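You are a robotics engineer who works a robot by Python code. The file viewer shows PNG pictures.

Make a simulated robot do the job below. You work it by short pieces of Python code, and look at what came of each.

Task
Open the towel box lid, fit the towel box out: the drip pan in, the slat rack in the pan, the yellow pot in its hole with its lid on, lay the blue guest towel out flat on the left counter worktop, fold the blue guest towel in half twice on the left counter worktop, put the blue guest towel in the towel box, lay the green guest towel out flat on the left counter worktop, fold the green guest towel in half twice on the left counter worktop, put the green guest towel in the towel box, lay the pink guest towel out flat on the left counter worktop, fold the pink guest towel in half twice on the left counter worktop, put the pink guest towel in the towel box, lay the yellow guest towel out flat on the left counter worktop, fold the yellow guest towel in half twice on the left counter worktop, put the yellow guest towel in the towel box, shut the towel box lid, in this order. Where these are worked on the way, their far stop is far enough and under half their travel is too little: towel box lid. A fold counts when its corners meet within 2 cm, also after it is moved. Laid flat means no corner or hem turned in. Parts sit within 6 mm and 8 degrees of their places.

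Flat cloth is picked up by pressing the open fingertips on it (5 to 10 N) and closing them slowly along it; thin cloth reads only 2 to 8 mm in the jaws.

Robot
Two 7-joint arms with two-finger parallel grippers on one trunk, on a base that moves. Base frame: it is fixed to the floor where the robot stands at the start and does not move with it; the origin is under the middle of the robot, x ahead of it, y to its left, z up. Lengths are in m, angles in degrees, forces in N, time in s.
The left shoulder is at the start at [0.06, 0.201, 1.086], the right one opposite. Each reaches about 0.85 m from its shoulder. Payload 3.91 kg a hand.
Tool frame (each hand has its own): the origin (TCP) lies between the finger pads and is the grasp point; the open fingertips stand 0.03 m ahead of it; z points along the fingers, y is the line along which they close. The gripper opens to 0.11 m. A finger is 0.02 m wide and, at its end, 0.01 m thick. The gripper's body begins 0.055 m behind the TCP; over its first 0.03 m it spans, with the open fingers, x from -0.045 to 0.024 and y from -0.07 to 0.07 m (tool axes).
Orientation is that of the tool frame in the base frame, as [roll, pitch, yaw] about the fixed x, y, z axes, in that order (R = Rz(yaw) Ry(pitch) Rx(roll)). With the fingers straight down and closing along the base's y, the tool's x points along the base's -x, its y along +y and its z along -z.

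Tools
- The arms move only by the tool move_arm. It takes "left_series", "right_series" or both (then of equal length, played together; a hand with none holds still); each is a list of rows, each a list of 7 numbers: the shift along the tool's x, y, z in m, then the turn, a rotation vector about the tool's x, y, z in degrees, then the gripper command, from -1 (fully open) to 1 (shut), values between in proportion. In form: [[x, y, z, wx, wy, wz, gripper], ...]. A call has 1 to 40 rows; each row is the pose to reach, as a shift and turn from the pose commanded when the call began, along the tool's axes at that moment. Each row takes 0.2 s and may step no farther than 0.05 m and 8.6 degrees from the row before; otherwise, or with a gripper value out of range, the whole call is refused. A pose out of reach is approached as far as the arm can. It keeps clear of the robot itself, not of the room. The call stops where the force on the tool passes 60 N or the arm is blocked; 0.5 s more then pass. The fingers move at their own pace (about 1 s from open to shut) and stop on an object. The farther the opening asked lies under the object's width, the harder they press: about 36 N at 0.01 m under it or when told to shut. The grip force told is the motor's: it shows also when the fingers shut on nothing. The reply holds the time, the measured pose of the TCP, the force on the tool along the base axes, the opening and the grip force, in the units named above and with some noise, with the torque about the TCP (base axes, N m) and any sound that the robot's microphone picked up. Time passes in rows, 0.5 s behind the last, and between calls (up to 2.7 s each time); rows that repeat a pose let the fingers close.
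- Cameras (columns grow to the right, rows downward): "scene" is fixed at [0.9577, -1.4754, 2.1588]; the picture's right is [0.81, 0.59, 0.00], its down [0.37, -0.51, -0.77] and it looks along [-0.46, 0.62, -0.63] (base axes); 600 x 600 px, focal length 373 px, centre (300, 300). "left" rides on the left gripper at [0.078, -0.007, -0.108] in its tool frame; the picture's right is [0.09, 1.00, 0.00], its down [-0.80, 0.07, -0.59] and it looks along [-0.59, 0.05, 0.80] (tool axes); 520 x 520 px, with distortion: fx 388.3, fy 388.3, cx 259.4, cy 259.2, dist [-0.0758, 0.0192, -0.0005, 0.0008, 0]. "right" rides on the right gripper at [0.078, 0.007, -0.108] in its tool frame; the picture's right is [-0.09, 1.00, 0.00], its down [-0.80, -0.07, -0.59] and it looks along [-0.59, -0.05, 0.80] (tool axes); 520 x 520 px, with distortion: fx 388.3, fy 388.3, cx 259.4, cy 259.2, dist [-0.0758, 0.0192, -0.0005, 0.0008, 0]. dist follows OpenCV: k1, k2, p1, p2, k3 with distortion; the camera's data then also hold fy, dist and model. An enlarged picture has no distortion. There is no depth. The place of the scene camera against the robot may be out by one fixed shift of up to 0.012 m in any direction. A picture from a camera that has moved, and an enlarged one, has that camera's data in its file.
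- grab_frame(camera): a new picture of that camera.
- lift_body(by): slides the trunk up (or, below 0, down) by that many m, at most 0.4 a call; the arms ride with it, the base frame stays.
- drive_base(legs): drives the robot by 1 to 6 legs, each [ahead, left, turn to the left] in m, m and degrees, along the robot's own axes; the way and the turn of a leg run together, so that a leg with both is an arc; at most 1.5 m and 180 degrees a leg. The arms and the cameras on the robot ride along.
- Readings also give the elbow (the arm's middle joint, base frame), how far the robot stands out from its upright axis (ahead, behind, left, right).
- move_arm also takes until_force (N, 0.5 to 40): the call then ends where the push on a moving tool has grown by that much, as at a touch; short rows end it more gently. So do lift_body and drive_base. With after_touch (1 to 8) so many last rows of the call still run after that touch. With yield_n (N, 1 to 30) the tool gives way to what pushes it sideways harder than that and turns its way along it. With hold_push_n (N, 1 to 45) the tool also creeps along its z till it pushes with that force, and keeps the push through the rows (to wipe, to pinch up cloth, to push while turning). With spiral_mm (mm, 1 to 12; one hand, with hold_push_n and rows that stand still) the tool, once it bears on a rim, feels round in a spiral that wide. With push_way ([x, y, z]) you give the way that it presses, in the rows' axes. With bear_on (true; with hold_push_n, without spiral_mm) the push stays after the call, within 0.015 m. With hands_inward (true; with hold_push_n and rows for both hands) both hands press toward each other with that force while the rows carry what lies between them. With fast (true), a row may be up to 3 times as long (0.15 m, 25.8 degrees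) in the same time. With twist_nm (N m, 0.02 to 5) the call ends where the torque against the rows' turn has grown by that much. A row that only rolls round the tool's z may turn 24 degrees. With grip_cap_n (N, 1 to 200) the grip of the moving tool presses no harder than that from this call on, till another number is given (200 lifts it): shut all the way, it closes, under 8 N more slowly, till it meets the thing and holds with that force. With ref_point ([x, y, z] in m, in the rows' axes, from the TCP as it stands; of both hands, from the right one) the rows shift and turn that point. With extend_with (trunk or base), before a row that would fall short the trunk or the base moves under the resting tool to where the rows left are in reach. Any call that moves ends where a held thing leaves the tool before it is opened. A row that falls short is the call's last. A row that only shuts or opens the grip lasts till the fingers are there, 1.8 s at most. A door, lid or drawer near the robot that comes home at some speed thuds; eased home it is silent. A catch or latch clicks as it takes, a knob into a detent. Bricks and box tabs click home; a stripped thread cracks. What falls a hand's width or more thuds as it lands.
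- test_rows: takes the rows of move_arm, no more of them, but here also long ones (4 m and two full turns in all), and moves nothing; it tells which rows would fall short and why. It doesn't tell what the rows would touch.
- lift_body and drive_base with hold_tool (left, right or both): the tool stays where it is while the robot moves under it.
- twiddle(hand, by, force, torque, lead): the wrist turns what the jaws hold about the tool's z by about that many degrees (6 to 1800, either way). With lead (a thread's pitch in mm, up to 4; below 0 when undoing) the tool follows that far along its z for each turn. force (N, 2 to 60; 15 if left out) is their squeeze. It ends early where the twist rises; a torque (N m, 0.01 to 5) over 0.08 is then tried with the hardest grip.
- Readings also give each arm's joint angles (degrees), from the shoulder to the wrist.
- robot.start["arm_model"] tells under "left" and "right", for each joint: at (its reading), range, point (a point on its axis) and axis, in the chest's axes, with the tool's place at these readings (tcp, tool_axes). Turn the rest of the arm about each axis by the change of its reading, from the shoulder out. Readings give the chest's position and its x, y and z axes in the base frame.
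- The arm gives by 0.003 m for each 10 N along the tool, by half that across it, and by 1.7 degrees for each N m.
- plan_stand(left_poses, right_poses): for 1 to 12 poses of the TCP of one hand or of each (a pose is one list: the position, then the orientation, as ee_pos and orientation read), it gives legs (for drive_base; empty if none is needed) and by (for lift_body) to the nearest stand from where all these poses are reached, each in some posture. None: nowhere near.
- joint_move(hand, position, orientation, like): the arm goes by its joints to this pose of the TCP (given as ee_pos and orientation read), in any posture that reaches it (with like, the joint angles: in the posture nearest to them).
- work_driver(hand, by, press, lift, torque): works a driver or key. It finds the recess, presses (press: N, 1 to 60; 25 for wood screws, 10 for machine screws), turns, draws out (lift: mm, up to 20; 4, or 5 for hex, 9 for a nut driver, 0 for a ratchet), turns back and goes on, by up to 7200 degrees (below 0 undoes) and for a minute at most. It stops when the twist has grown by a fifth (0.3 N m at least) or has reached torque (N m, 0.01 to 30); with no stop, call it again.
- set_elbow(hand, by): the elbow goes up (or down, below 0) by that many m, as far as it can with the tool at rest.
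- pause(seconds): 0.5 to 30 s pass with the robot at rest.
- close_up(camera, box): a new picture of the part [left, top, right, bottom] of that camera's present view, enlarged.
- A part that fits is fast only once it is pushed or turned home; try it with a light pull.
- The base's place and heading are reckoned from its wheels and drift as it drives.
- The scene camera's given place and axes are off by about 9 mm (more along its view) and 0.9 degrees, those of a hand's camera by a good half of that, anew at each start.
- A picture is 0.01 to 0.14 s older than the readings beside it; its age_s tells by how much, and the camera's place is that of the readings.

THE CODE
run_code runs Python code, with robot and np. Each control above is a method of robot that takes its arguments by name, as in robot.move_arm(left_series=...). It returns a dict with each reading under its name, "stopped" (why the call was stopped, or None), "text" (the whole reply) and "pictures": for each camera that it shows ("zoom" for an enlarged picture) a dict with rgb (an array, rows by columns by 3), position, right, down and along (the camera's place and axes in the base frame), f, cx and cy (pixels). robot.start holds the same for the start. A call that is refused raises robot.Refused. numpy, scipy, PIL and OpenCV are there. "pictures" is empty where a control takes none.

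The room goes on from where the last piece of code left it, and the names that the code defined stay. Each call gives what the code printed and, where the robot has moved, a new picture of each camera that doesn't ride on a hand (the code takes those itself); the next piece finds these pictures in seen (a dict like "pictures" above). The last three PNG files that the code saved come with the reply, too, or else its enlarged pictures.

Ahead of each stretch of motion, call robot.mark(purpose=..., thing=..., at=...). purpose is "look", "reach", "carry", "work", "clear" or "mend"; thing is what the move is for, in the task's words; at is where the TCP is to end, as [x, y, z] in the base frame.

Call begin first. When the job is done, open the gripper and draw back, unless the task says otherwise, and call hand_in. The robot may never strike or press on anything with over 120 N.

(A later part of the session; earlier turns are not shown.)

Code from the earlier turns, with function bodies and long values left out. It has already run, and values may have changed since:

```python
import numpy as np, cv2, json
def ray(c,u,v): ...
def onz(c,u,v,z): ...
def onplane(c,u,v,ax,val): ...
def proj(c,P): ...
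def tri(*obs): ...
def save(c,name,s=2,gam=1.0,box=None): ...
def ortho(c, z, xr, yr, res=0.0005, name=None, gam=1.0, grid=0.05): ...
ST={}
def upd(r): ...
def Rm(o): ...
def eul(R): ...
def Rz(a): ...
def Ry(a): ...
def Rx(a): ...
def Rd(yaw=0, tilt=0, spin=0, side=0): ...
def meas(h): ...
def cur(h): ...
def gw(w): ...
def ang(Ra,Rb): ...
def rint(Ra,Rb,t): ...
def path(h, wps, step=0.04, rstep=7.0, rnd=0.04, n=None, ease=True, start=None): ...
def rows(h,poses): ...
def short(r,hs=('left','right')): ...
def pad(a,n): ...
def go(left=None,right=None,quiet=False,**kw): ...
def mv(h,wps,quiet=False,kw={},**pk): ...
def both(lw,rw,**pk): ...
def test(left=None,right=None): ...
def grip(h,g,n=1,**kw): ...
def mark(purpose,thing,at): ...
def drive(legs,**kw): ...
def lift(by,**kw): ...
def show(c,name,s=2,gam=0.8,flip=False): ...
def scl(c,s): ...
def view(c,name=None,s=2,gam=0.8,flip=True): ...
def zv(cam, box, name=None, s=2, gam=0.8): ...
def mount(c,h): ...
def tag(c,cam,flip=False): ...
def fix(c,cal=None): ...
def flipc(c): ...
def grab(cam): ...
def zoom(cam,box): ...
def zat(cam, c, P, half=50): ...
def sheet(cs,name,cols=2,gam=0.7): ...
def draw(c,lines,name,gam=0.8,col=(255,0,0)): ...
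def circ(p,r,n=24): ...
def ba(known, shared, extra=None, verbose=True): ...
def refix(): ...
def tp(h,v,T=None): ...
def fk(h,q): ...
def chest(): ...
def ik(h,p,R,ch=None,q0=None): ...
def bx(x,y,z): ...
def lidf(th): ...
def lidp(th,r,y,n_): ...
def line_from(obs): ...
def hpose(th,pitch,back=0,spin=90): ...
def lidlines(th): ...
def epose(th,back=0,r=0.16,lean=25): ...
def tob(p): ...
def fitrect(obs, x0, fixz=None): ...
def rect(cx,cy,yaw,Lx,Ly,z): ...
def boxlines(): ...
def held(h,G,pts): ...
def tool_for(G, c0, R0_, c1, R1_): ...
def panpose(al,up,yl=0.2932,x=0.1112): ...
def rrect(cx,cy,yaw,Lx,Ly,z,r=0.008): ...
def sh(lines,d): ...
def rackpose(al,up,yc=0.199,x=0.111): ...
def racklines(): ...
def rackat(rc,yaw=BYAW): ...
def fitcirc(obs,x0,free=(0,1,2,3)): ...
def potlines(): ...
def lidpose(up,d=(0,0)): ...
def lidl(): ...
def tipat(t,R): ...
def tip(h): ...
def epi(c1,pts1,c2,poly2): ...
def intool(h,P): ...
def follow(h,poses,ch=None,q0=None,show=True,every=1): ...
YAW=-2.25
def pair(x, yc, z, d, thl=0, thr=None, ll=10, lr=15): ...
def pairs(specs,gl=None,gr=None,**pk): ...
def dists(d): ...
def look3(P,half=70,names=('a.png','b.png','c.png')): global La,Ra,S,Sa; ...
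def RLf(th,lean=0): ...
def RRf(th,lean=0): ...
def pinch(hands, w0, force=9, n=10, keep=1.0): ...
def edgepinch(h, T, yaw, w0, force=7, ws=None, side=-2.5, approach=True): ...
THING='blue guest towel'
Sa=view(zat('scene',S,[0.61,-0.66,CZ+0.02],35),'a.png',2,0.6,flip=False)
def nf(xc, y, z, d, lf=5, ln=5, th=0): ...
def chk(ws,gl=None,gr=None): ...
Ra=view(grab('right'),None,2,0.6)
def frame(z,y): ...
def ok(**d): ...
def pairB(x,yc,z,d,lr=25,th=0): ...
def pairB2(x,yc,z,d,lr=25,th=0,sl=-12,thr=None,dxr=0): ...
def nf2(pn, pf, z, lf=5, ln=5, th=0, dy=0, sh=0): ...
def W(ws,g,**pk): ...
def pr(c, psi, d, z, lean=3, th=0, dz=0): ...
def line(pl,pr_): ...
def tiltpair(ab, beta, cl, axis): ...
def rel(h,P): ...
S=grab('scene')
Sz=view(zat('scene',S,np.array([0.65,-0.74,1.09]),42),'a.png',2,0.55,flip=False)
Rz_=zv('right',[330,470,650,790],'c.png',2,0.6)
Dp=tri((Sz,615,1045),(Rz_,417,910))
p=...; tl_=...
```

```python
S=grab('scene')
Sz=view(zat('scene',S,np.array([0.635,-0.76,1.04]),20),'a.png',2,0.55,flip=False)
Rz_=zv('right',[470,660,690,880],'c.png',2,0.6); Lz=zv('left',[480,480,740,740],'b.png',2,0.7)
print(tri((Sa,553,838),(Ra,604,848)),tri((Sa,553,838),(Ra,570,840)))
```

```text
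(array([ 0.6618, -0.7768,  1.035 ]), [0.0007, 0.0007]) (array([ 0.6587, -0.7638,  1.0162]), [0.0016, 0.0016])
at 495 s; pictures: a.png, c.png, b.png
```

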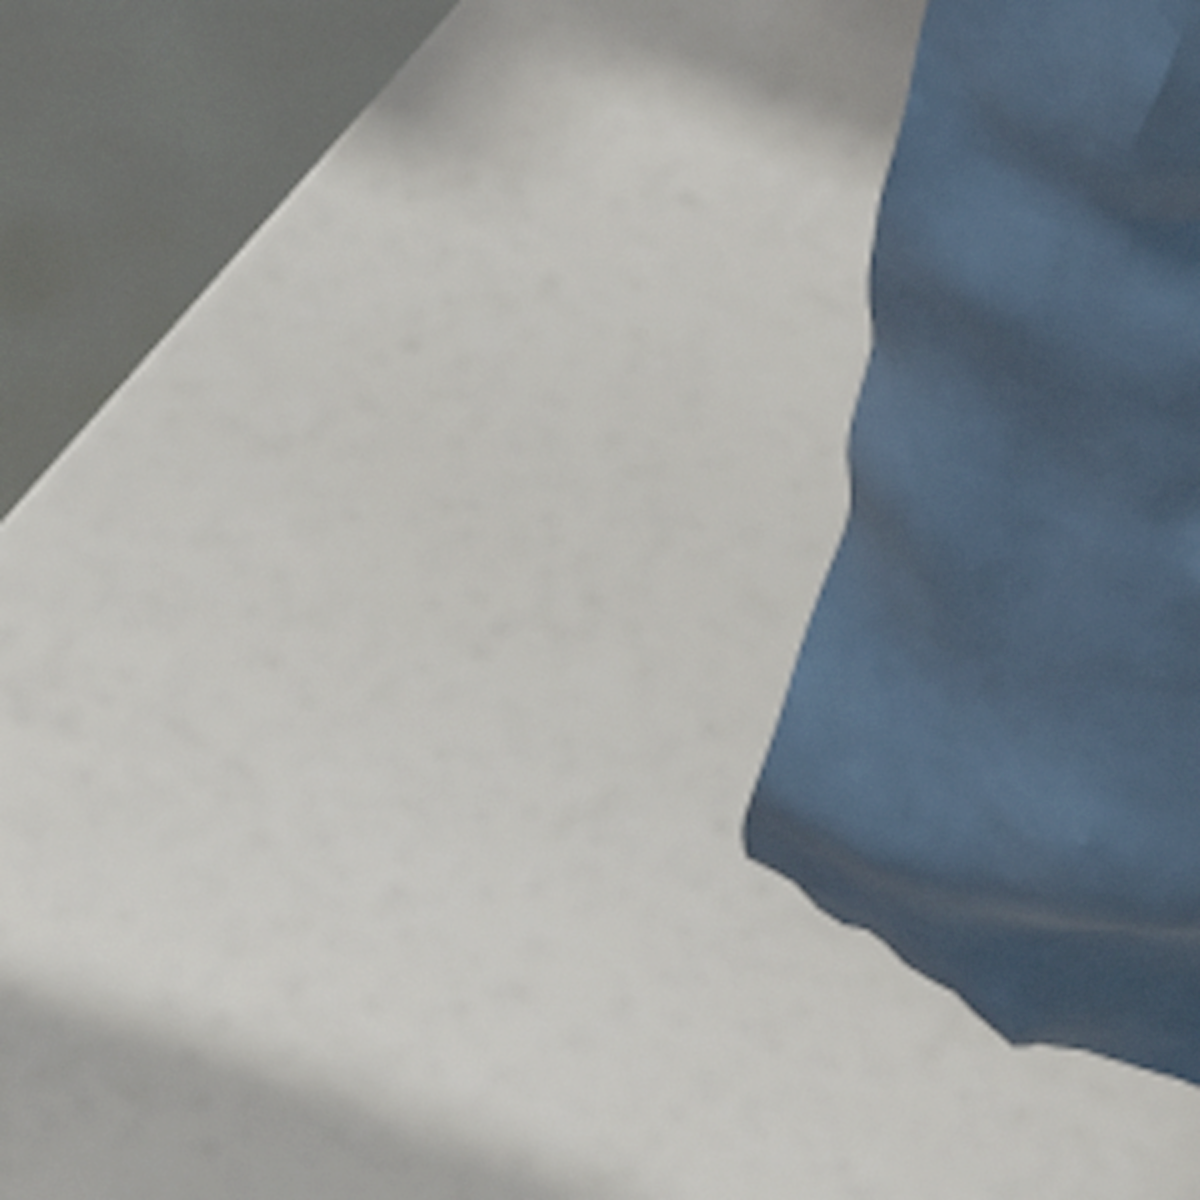

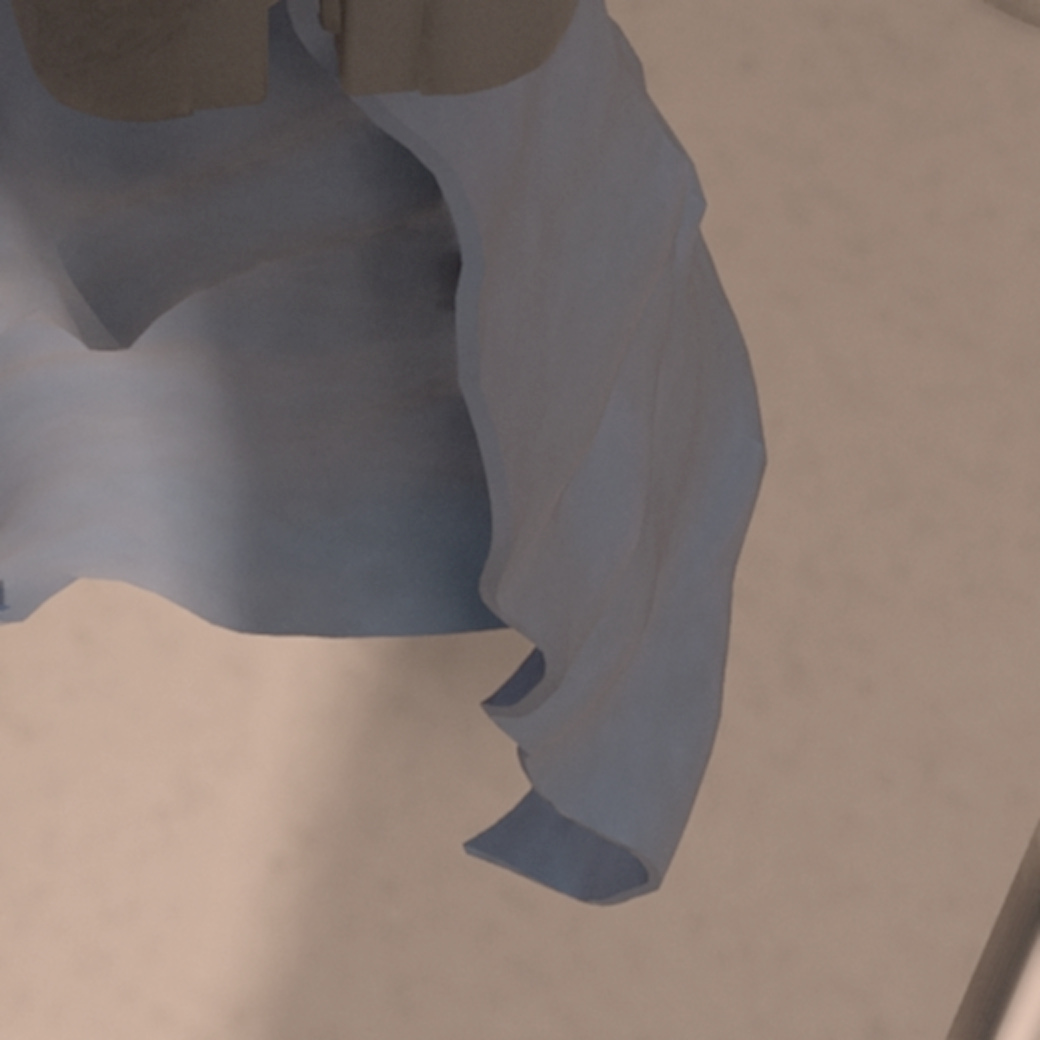

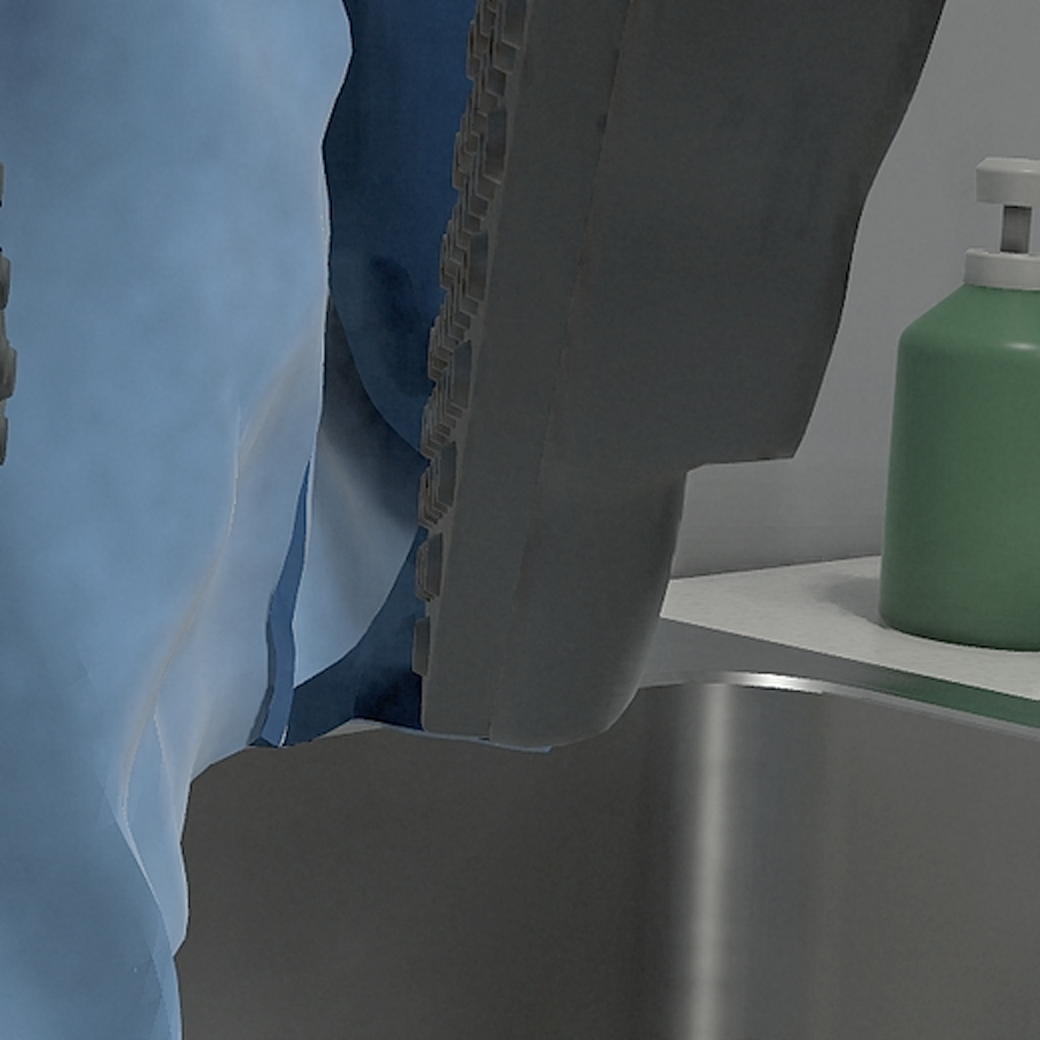

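```python
Dp=tri((Lz,550,750),(Rz_,465,848)); print(Dp)
RG=Rd(-45,50); T=Dp[0]+np.array([0.008,-0.010,0.006])
pre=tipat(T-RG[:,2]*0.045,RG)
p=path('left',[(tipat([0.60,-0.70,1.06],RG),RG,gw(0.024)),(pre,RG,gw(0.024))],step=0.035)
if ok(left=p):
    mark('mend',THING,pre); go(left=p)
    Lz=zv('left',[330,480,730,880],'b.png',2,0.7); Rz_=zv('right',[380,640,720,980],'c.png',2,0.6)
```

```text
(array([ 0.6577, -0.7626,  1.022 ]), [0.0013, 0.0013])
every row is in reach
t=498.3 stop=None
 l p=[0.6239, -0.7319, 1.0709] o=[-180.0, 49.6, 134.9] F=[-0.4, 0.3, 0.1] M=[0.0, -0.03, 0.02] w=0.0248 gf=0.0 q=[-48.2, 23.2, -5.3, 123.6, -109.6, 9.7, 101.2]
  >> left joints allow a turn about the tool's z of: [330.0, -80.0]
at 498 s; pictures: scene, b.png, c.png
```

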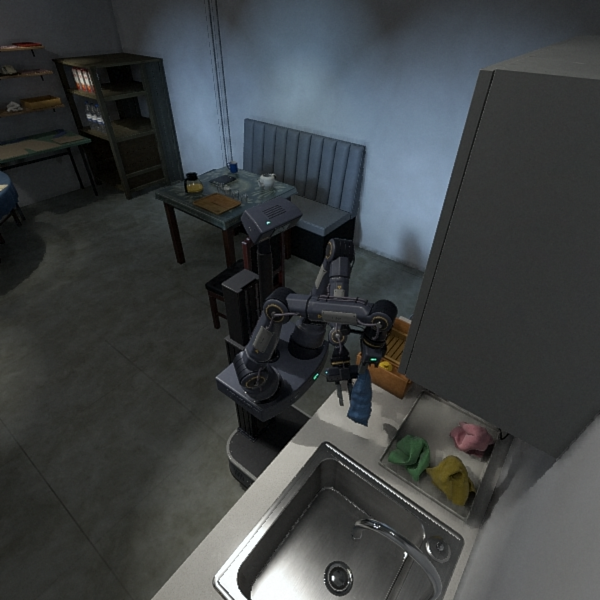

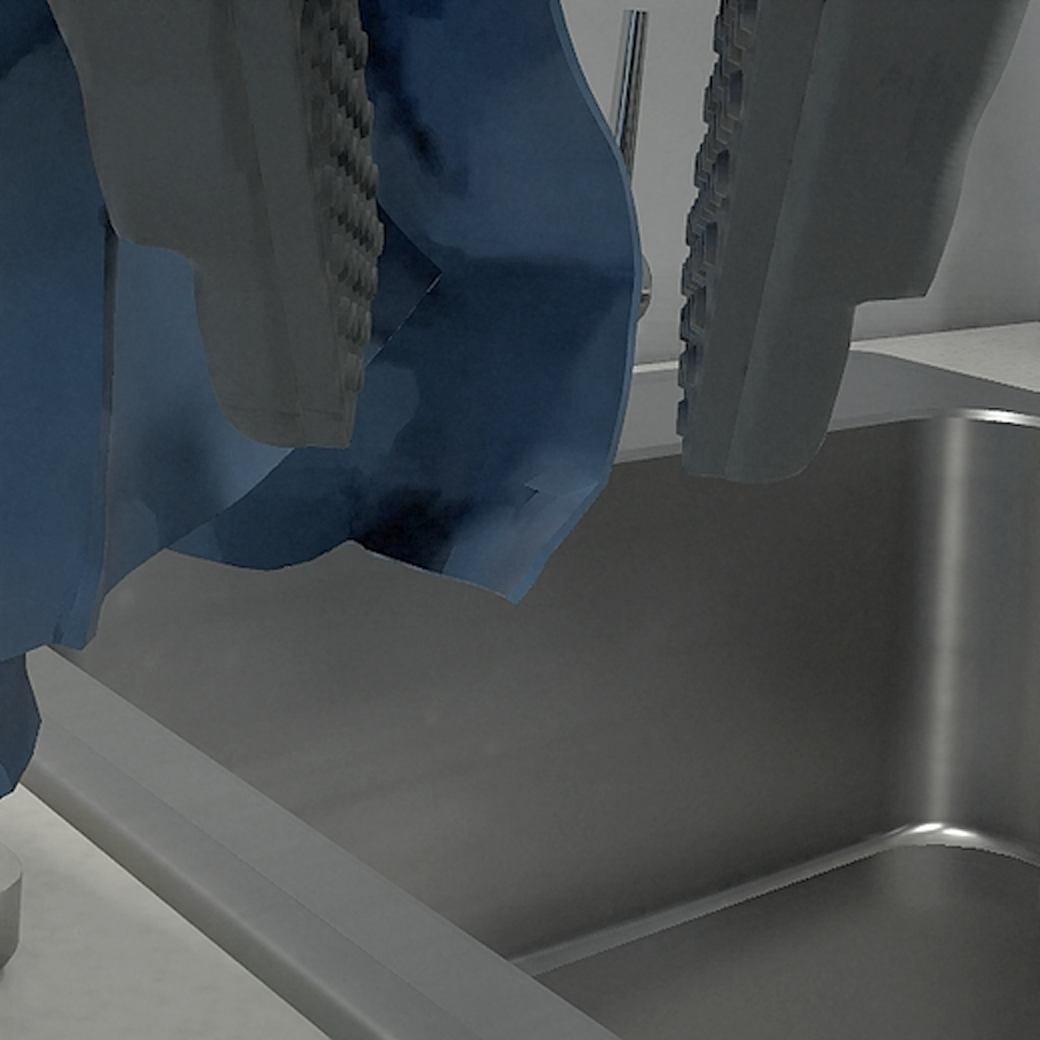

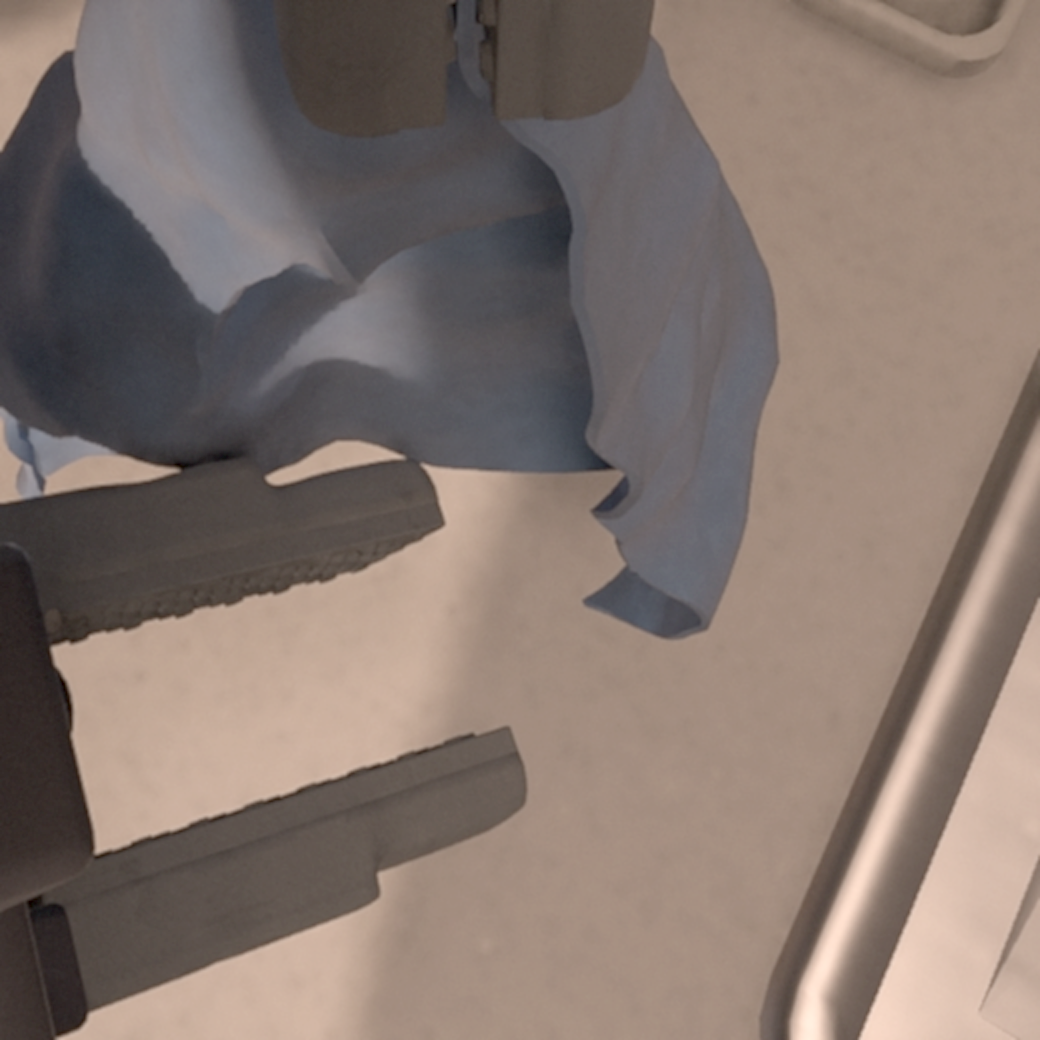

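```python
Dp=tri((Lz,516,602),(Rz_,585,602)); print(Dp,rel('left',Dp[0]))
print('up');
for q in epi(Lz,[(555,550),(603,485),(630,380),(637,260),(610,140)],Rz_,[(585,602),(665,637),(708,628),(690,608),(630,570),(618,540),(593,513),(628,473),(590,440),(592,380),(570,260)]): print(rel('left',q))
print('low');
for q in epi(Lz,[(445,573),(352,540),(270,568)],Rz_,[(585,602),(628,568),(680,530),(745,480),(778,360)]): print(rel('left',q))
```

```text
(array([ 0.6585, -0.765 ,  1.0228]), [0.0014, 0.0014]) [ 5.6  1.2 37.6]
up
(555, 550) [643. 627.] [ 0.6598 -0.773   1.026 ] [0.0, 0.0]
(603, 485) [696. 630.] [ 0.6618 -0.7803  1.0311] [0.0005, 0.0005]
(630, 380) [704. 629.] [ 0.6605 -0.7808  1.0421] [0.0011, 0.0011]
(637, 260) [699. 630.] [ 0.6587 -0.7792  1.0544] [0.0007, 0.0007]
(610, 140) [692. 610.] [ 0.6595 -0.7761  1.0661] [0.0, 0.0]
[-1.1 -3.6 40.6]
[-9.2 -7.3 42.3]
[-17.3  -8.6  34.8]
[-25.1  -8.7  24.9]
[-32.9  -6.   16.1]
low
(445, 573) [675. 534.] [ 0.6749 -0.7723  1.0196] [0.0, 0.0]
(352, 540) [762. 418.] [ 0.6974 -0.7779  1.0161] [0.0, 0.0]
(270, 568) [778. 360.] [ 0.709  -0.7764  1.0098] [0.0009, 0.0009]
[-2.8  7.6 52.4]
[-13.1  19.6  69.8]
[-12.8  28.9  79.4]
at 498 s; pictures: none, as the robot has not moved
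```

```python
p,R=cur('left'); p1=p+R@np.array([-0.004,0.0012,0.056])
mark('mend',THING,p1)
go(left=path('left',[(p1,R,gw(0.024))],step=0.022)+[(p1,R,1.0)])
Lz=zv('left',[330,480,730,880],'b.png',2,0.7); Rz_=zv('right',[380,640,720,980],'c.png',2,0.6)
```

```text
t=500.5 stop=None
 l p=[0.6568, -0.7633, 1.0387] o=[-179.8, 49.6, 135.1] F=[-0.5, 0.2, 0.1] M=[-0.01, -0.04, 0.03] w=0.0000 gf=24.6 q=[-39.5, 33.8, 2.8, 116.9, -124.6, 13.6, 113.4]
  >> left joints allow a turn about the tool's z of: [330.0, -130.0]
at 501 s; pictures: scene, b.png, c.png
```

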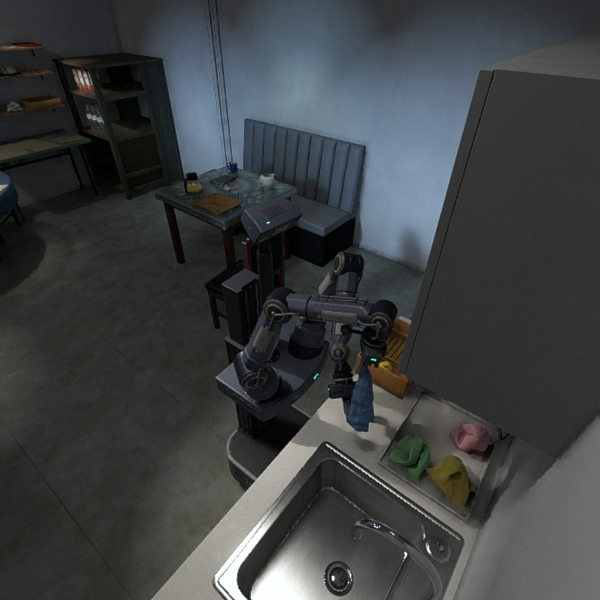

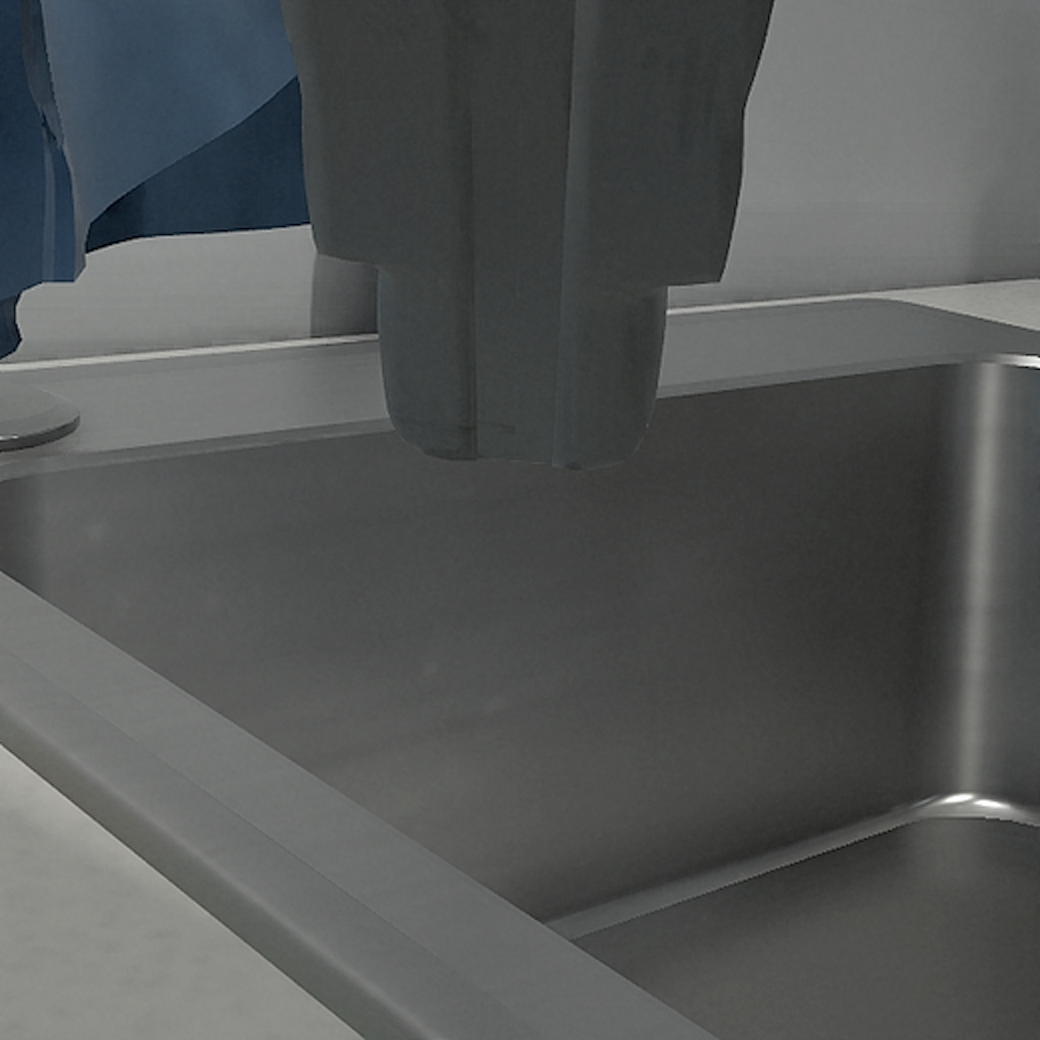

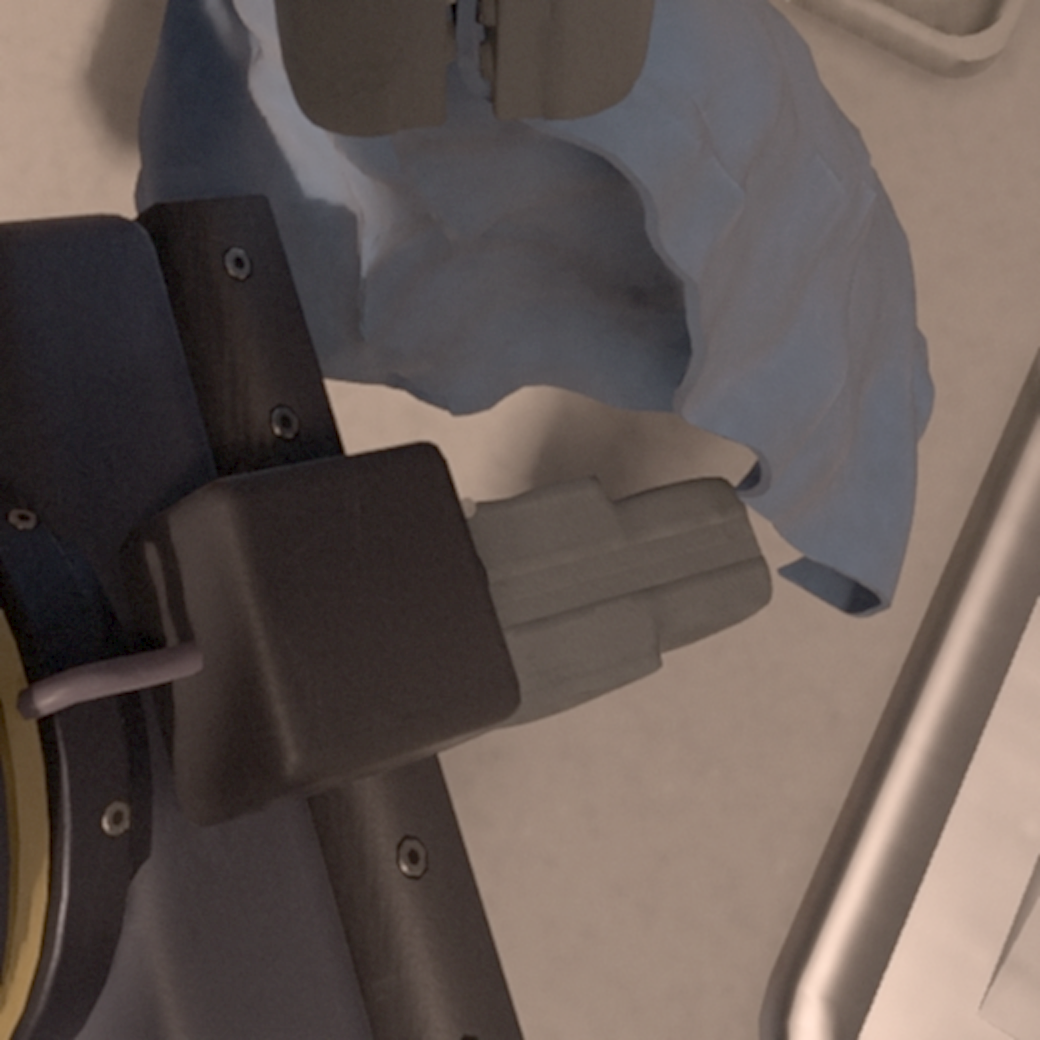

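```python
RG=Rd(-12,52); T=np.array([0.671,-0.7715,1.023])
pre=tipat(T-RG[:,2]*0.04,RG)
p0,R0_=cur('left'); Rm1=Rd(-32,51)
p=path('left',[(tipat([0.648,-0.757,1.04],Rm1),Rm1,gw(0.026)),(pre,RG,gw(0.026))],step=0.025,rnd=0.015)
if ok(left=p):
    mark('mend',THING,pre); go(left=p); robot.pause(seconds=1.0)
    Lz=zv('left',[330,480,730,880],'b.png',2,0.7); Rz_=zv('right',[380,640,720,980],'c.png',2,0.6)
```

```text
every row is in reach
t=504.0 stop=None
 l p=[0.6159, -0.7599, 1.061] o=[179.9, 51.6, 167.8] F=[-0.2, 0.4, -0.1] M=[-0.02, -0.03, -0.03] w=0.0259 gf=0.1 q=[-59.4, 36.2, 2.0, 115.4, -87.9, 46.8, 116.5]
  >> left joints allow a turn about the tool's z of: [280.0, -50.0]
at 506 s; pictures: scene, b.png, c.png
```

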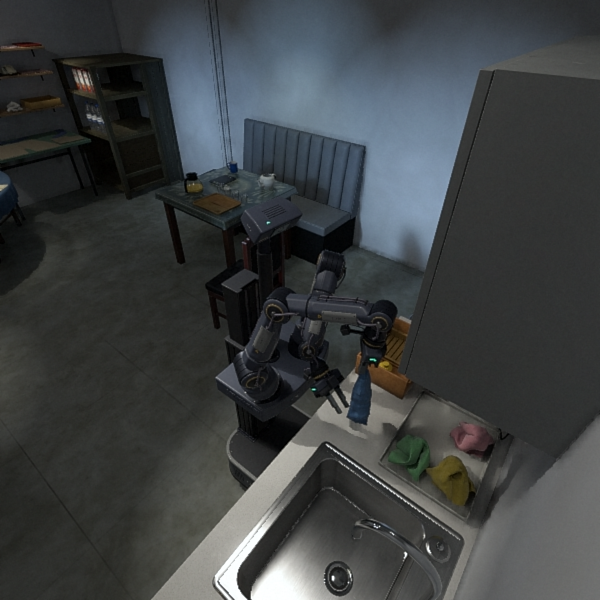

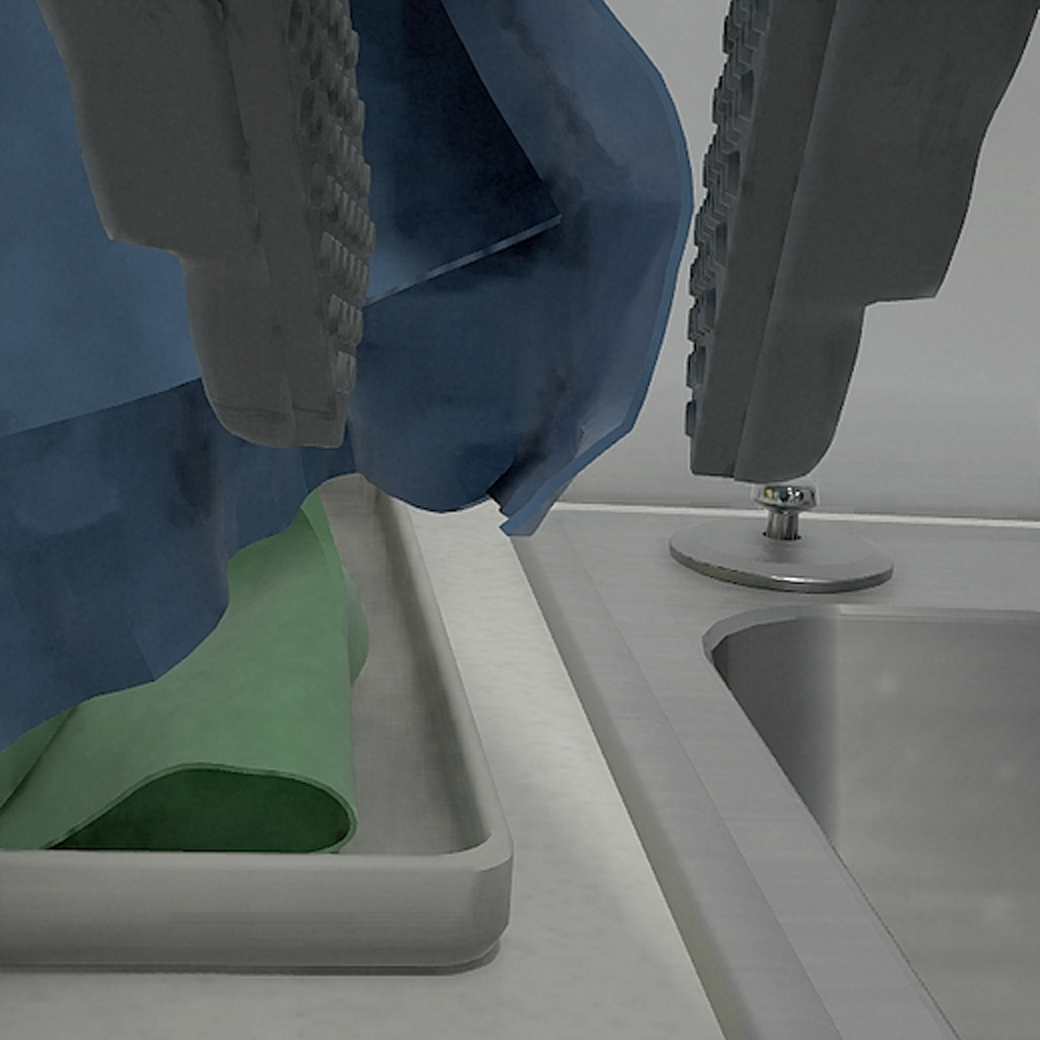

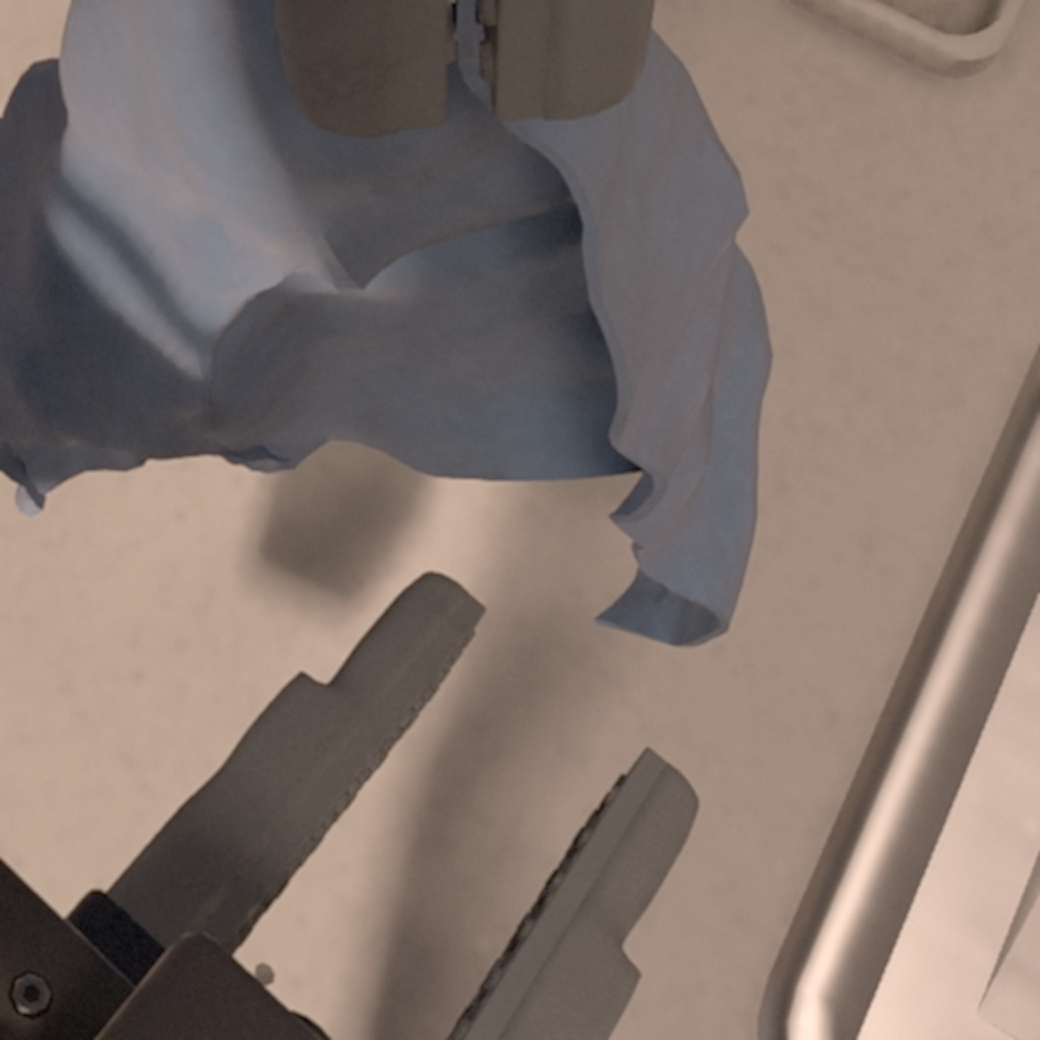

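```python
Dp=tri((Lz,500,528),(Rz_,597,620)); print(Dp,rel('left',Dp[0]))
for q in epi(Lz,[(570,480),(628,430),(660,330),(690,200)],Rz_,[(597,620),(680,645),(726,630),(700,600),(640,570),(635,545),(612,516)]): print(rel('left',q))
c=rel('left',Dp[0])/1000
p,R=cur('left'); p1=p+R@np.array([c[0]-0.008,-0.003,c[2]+0.020])
mark('mend',THING,p1)
go(left=path('left',[(p1,R,gw(0.026))],step=0.022))
Lz=zv('left',[330,480,730,880],'b.png',2,0.7); Rz_=zv('right',[380,640,720,980],'c.png',2,0.6)
```

```text
(array([ 0.6581, -0.7672,  1.023 ]), [0.0002, 0.0002]) [ 3.2  1.7 27.1]
(570, 480) [675. 588.] [ 0.6671 -0.7755  1.0255] [0.0, 0.0]
(628, 430) [682. 644.] [ 0.6595 -0.779   1.0321] [0.0, 0.0]
(660, 330) [712. 635.] [ 0.6614 -0.7818  1.0412] [0.0, 0.0]
(690, 200) [726. 630.] [ 0.661  -0.783   1.0535] [0.0006, 0.0006]
[-5.3 -4.5 33.8]
[-6.3 -9.6 24.5]
[-15.  -11.9  20.8]
[-24.5 -13.1  13. ]
t=506.8 stop=None
 l p=[0.6549, -0.7716, 1.0362] o=[179.9, 51.7, 167.8] F=[-0.3, 0.3, -0.2] M=[-0.02, -0.04, -0.02] w=0.0259 gf=0.0 q=[-56.1, 42.4, -0.3, 110.6, -93.3, 43.1, 118.6]
  >> left joints allow a turn about the tool's z of: [290.0, -50.0]
at 507 s; pictures: scene, b.png, c.png
```

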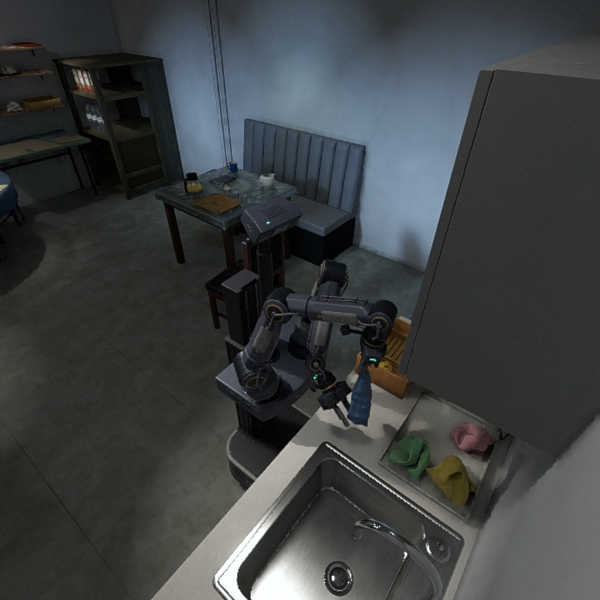

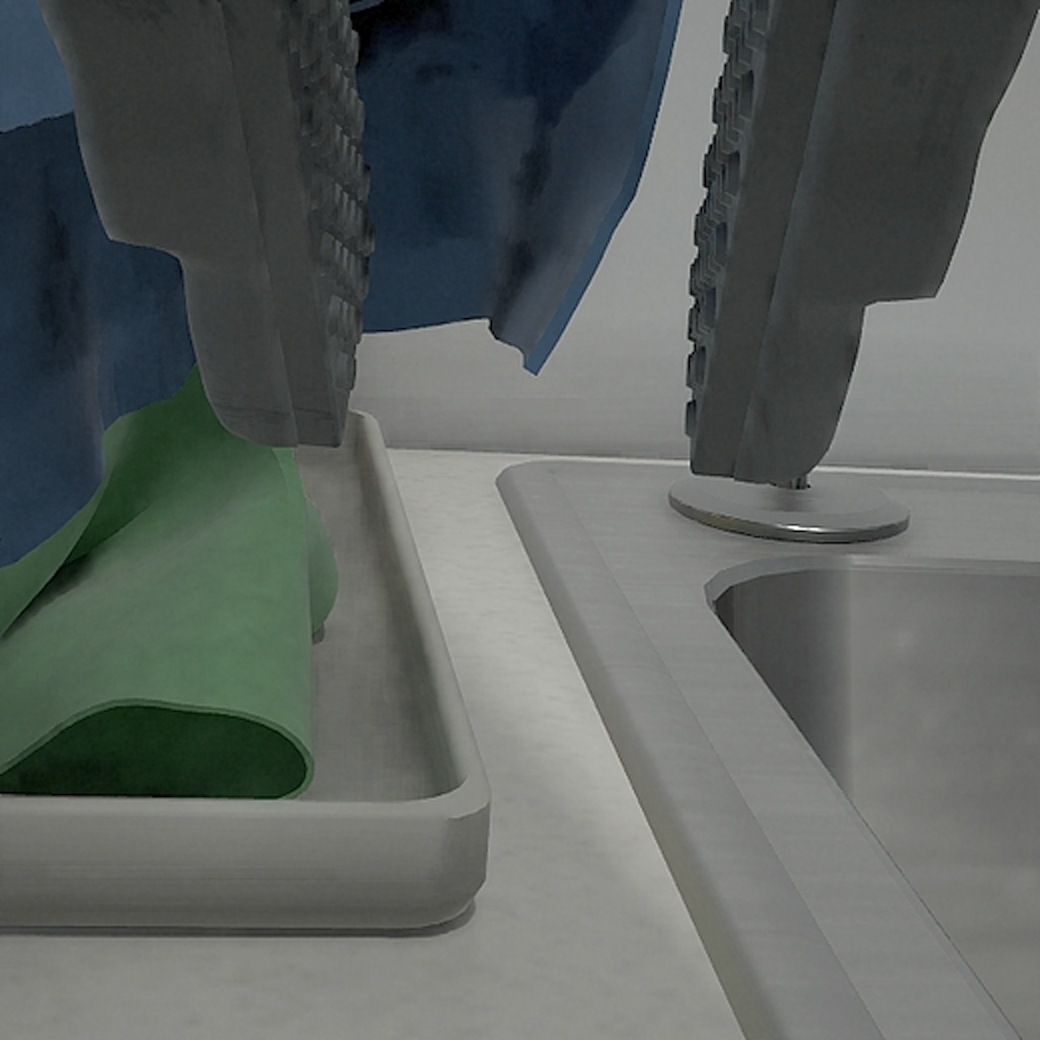

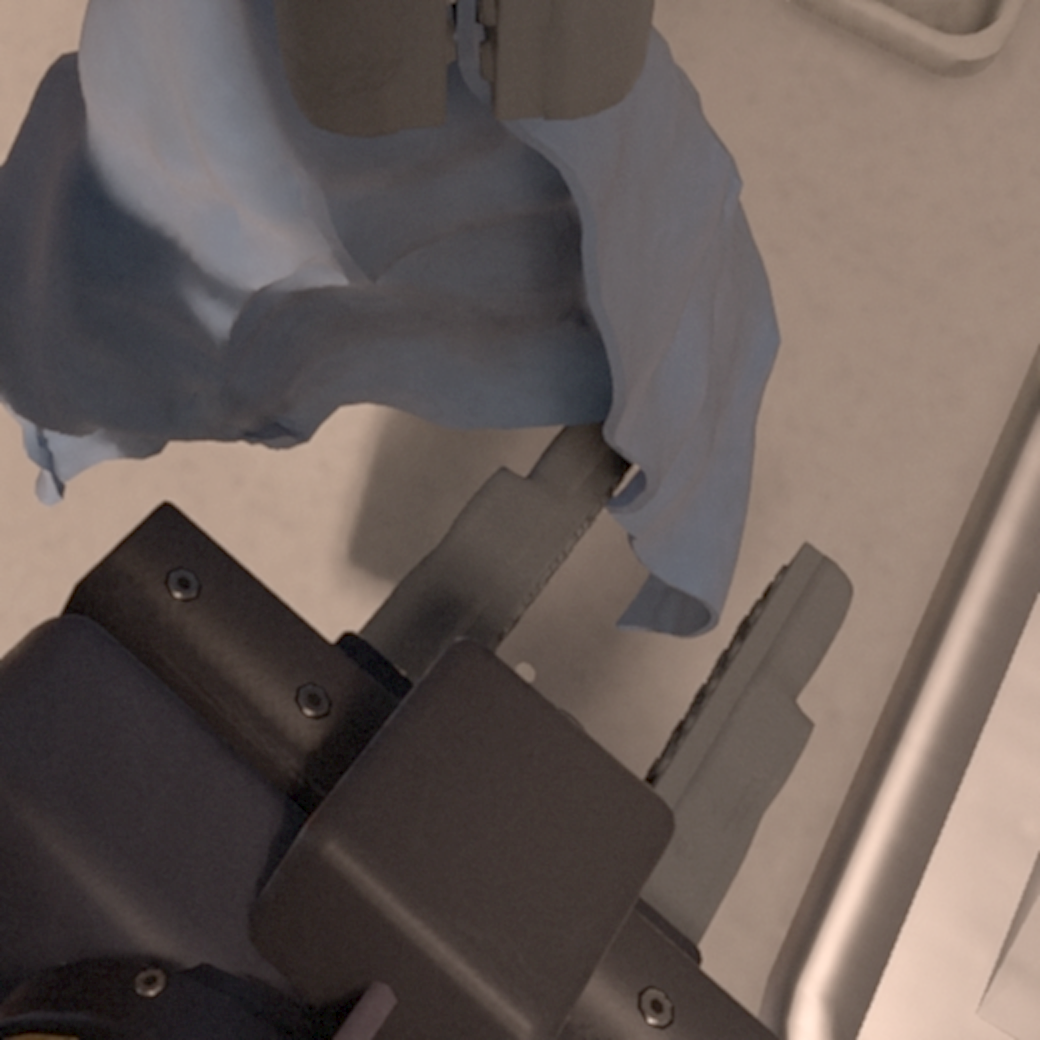

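```python
p,R=cur('left'); p1=p+R@np.array([-0.001,-0.0005,0.0])
mark('mend',THING,p1); r=go(left=[(p1,R,1.0)])
def pairC(x,yc,z,d,ll=15,th=0,sr=35,tr=0,dxr=0):
    # left closes along x; right closes along y, its top edge leaving along the fingers
    ey=Rz(YAW)@np.array([0,1.,0]); c=np.array([x,yc+(x-0.55)*np.tan(np.radians(YAW)),z])
    RL=RLf(th,ll); RR=Rz(YAW)@Ry(-tr)@Rd(0,0,0,sr)
    return (tipat(c+ey*d/2,RL),RL),(tipat(c-ey*d/2+[dxr,0,0],RR),RR)
if r['left_width']>0.001:
    R1=Rd(-40,45); R2=Rd(20,-3,0,10)
    a,b=pairC(0.72,-0.68,1.185,0.203,20)
    lw=[(tipat([0.645,-0.69,1.06],R1),R1,1.0),(tipat([0.66,-0.60,1.13],Rd(-70,32)),Rd(-70,32),1.0),a+(1.0,)]
    rw=[(tipat([0.675,-0.75,1.23],R2),R2,1.0),(tipat([0.69,-0.765,1.21],Rd(8,0,0,22)),Rd(8,0,0,22),1.0),b+(1.0,)]
    d=both(lw,rw,step=0.025,rstep=6)
    print([round(float(np.linalg.norm((l[0]+l[1][:,2]*.03)-(r_[0]+r_[1][:,2]*.03))),3) for l,r_ in zip(d['left'],d['right'])])
    if ok(**d):
        mark('mend',THING,a[0]); go(**d)
        look3(np.array([0.72,-0.68,1.06]),70)
```

```text
t=508.1 stop=None
 l p=[0.6553, -0.772, 1.0368] o=[179.9, 51.6, 167.8] F=[0.0, -0.1, 0.0] M=[0.02, 0.02, 0.02] w=0.0018 gf=36.1 q=[-56.0, 42.4, -0.3, 110.4, -93.0, 43.1, 118.2]
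  >> left joints allow a turn about the tool's z of: [290.0, -50.0]
[0.213, 0.202, 0.192, 0.185, 0.18, 0.175, 0.171, 0.17, 0.173, 0.177, 0.182, 0.186, 0.189, 0.194, 0.2, 0.203]
every row is in reach
t=511.7 stop=None
 l p=[0.7248, -0.5765, 1.2083] o=[-179.5, 19.7, 88.0] F=[-0.8, -3.9, -0.6] M=[0.09, -0.1, 0.08] w=0.0018 gf=35.8 q=[2.4, 30.1, 38.8, 68.5, -18.4, 87.8, -56.8]
 r p=[0.7141, -0.8051, 1.2068] o=[144.7, 0.3, 177.6] F=[-0.2, 3.8, 0.1] M=[0.08, -0.04, 0.02] w=0.0018 gf=35.9 q=[-36.5, 25.3, -49.0, 74.4, 33.9, 90.5, -10.1]
  >> left joints allow a turn about the tool's z of: [130.0, -250.0] | right joints allow a turn about the tool's z of: [200.0, -170.0]
at 513 s; pictures: scene, a.png, b.png, c.png
```

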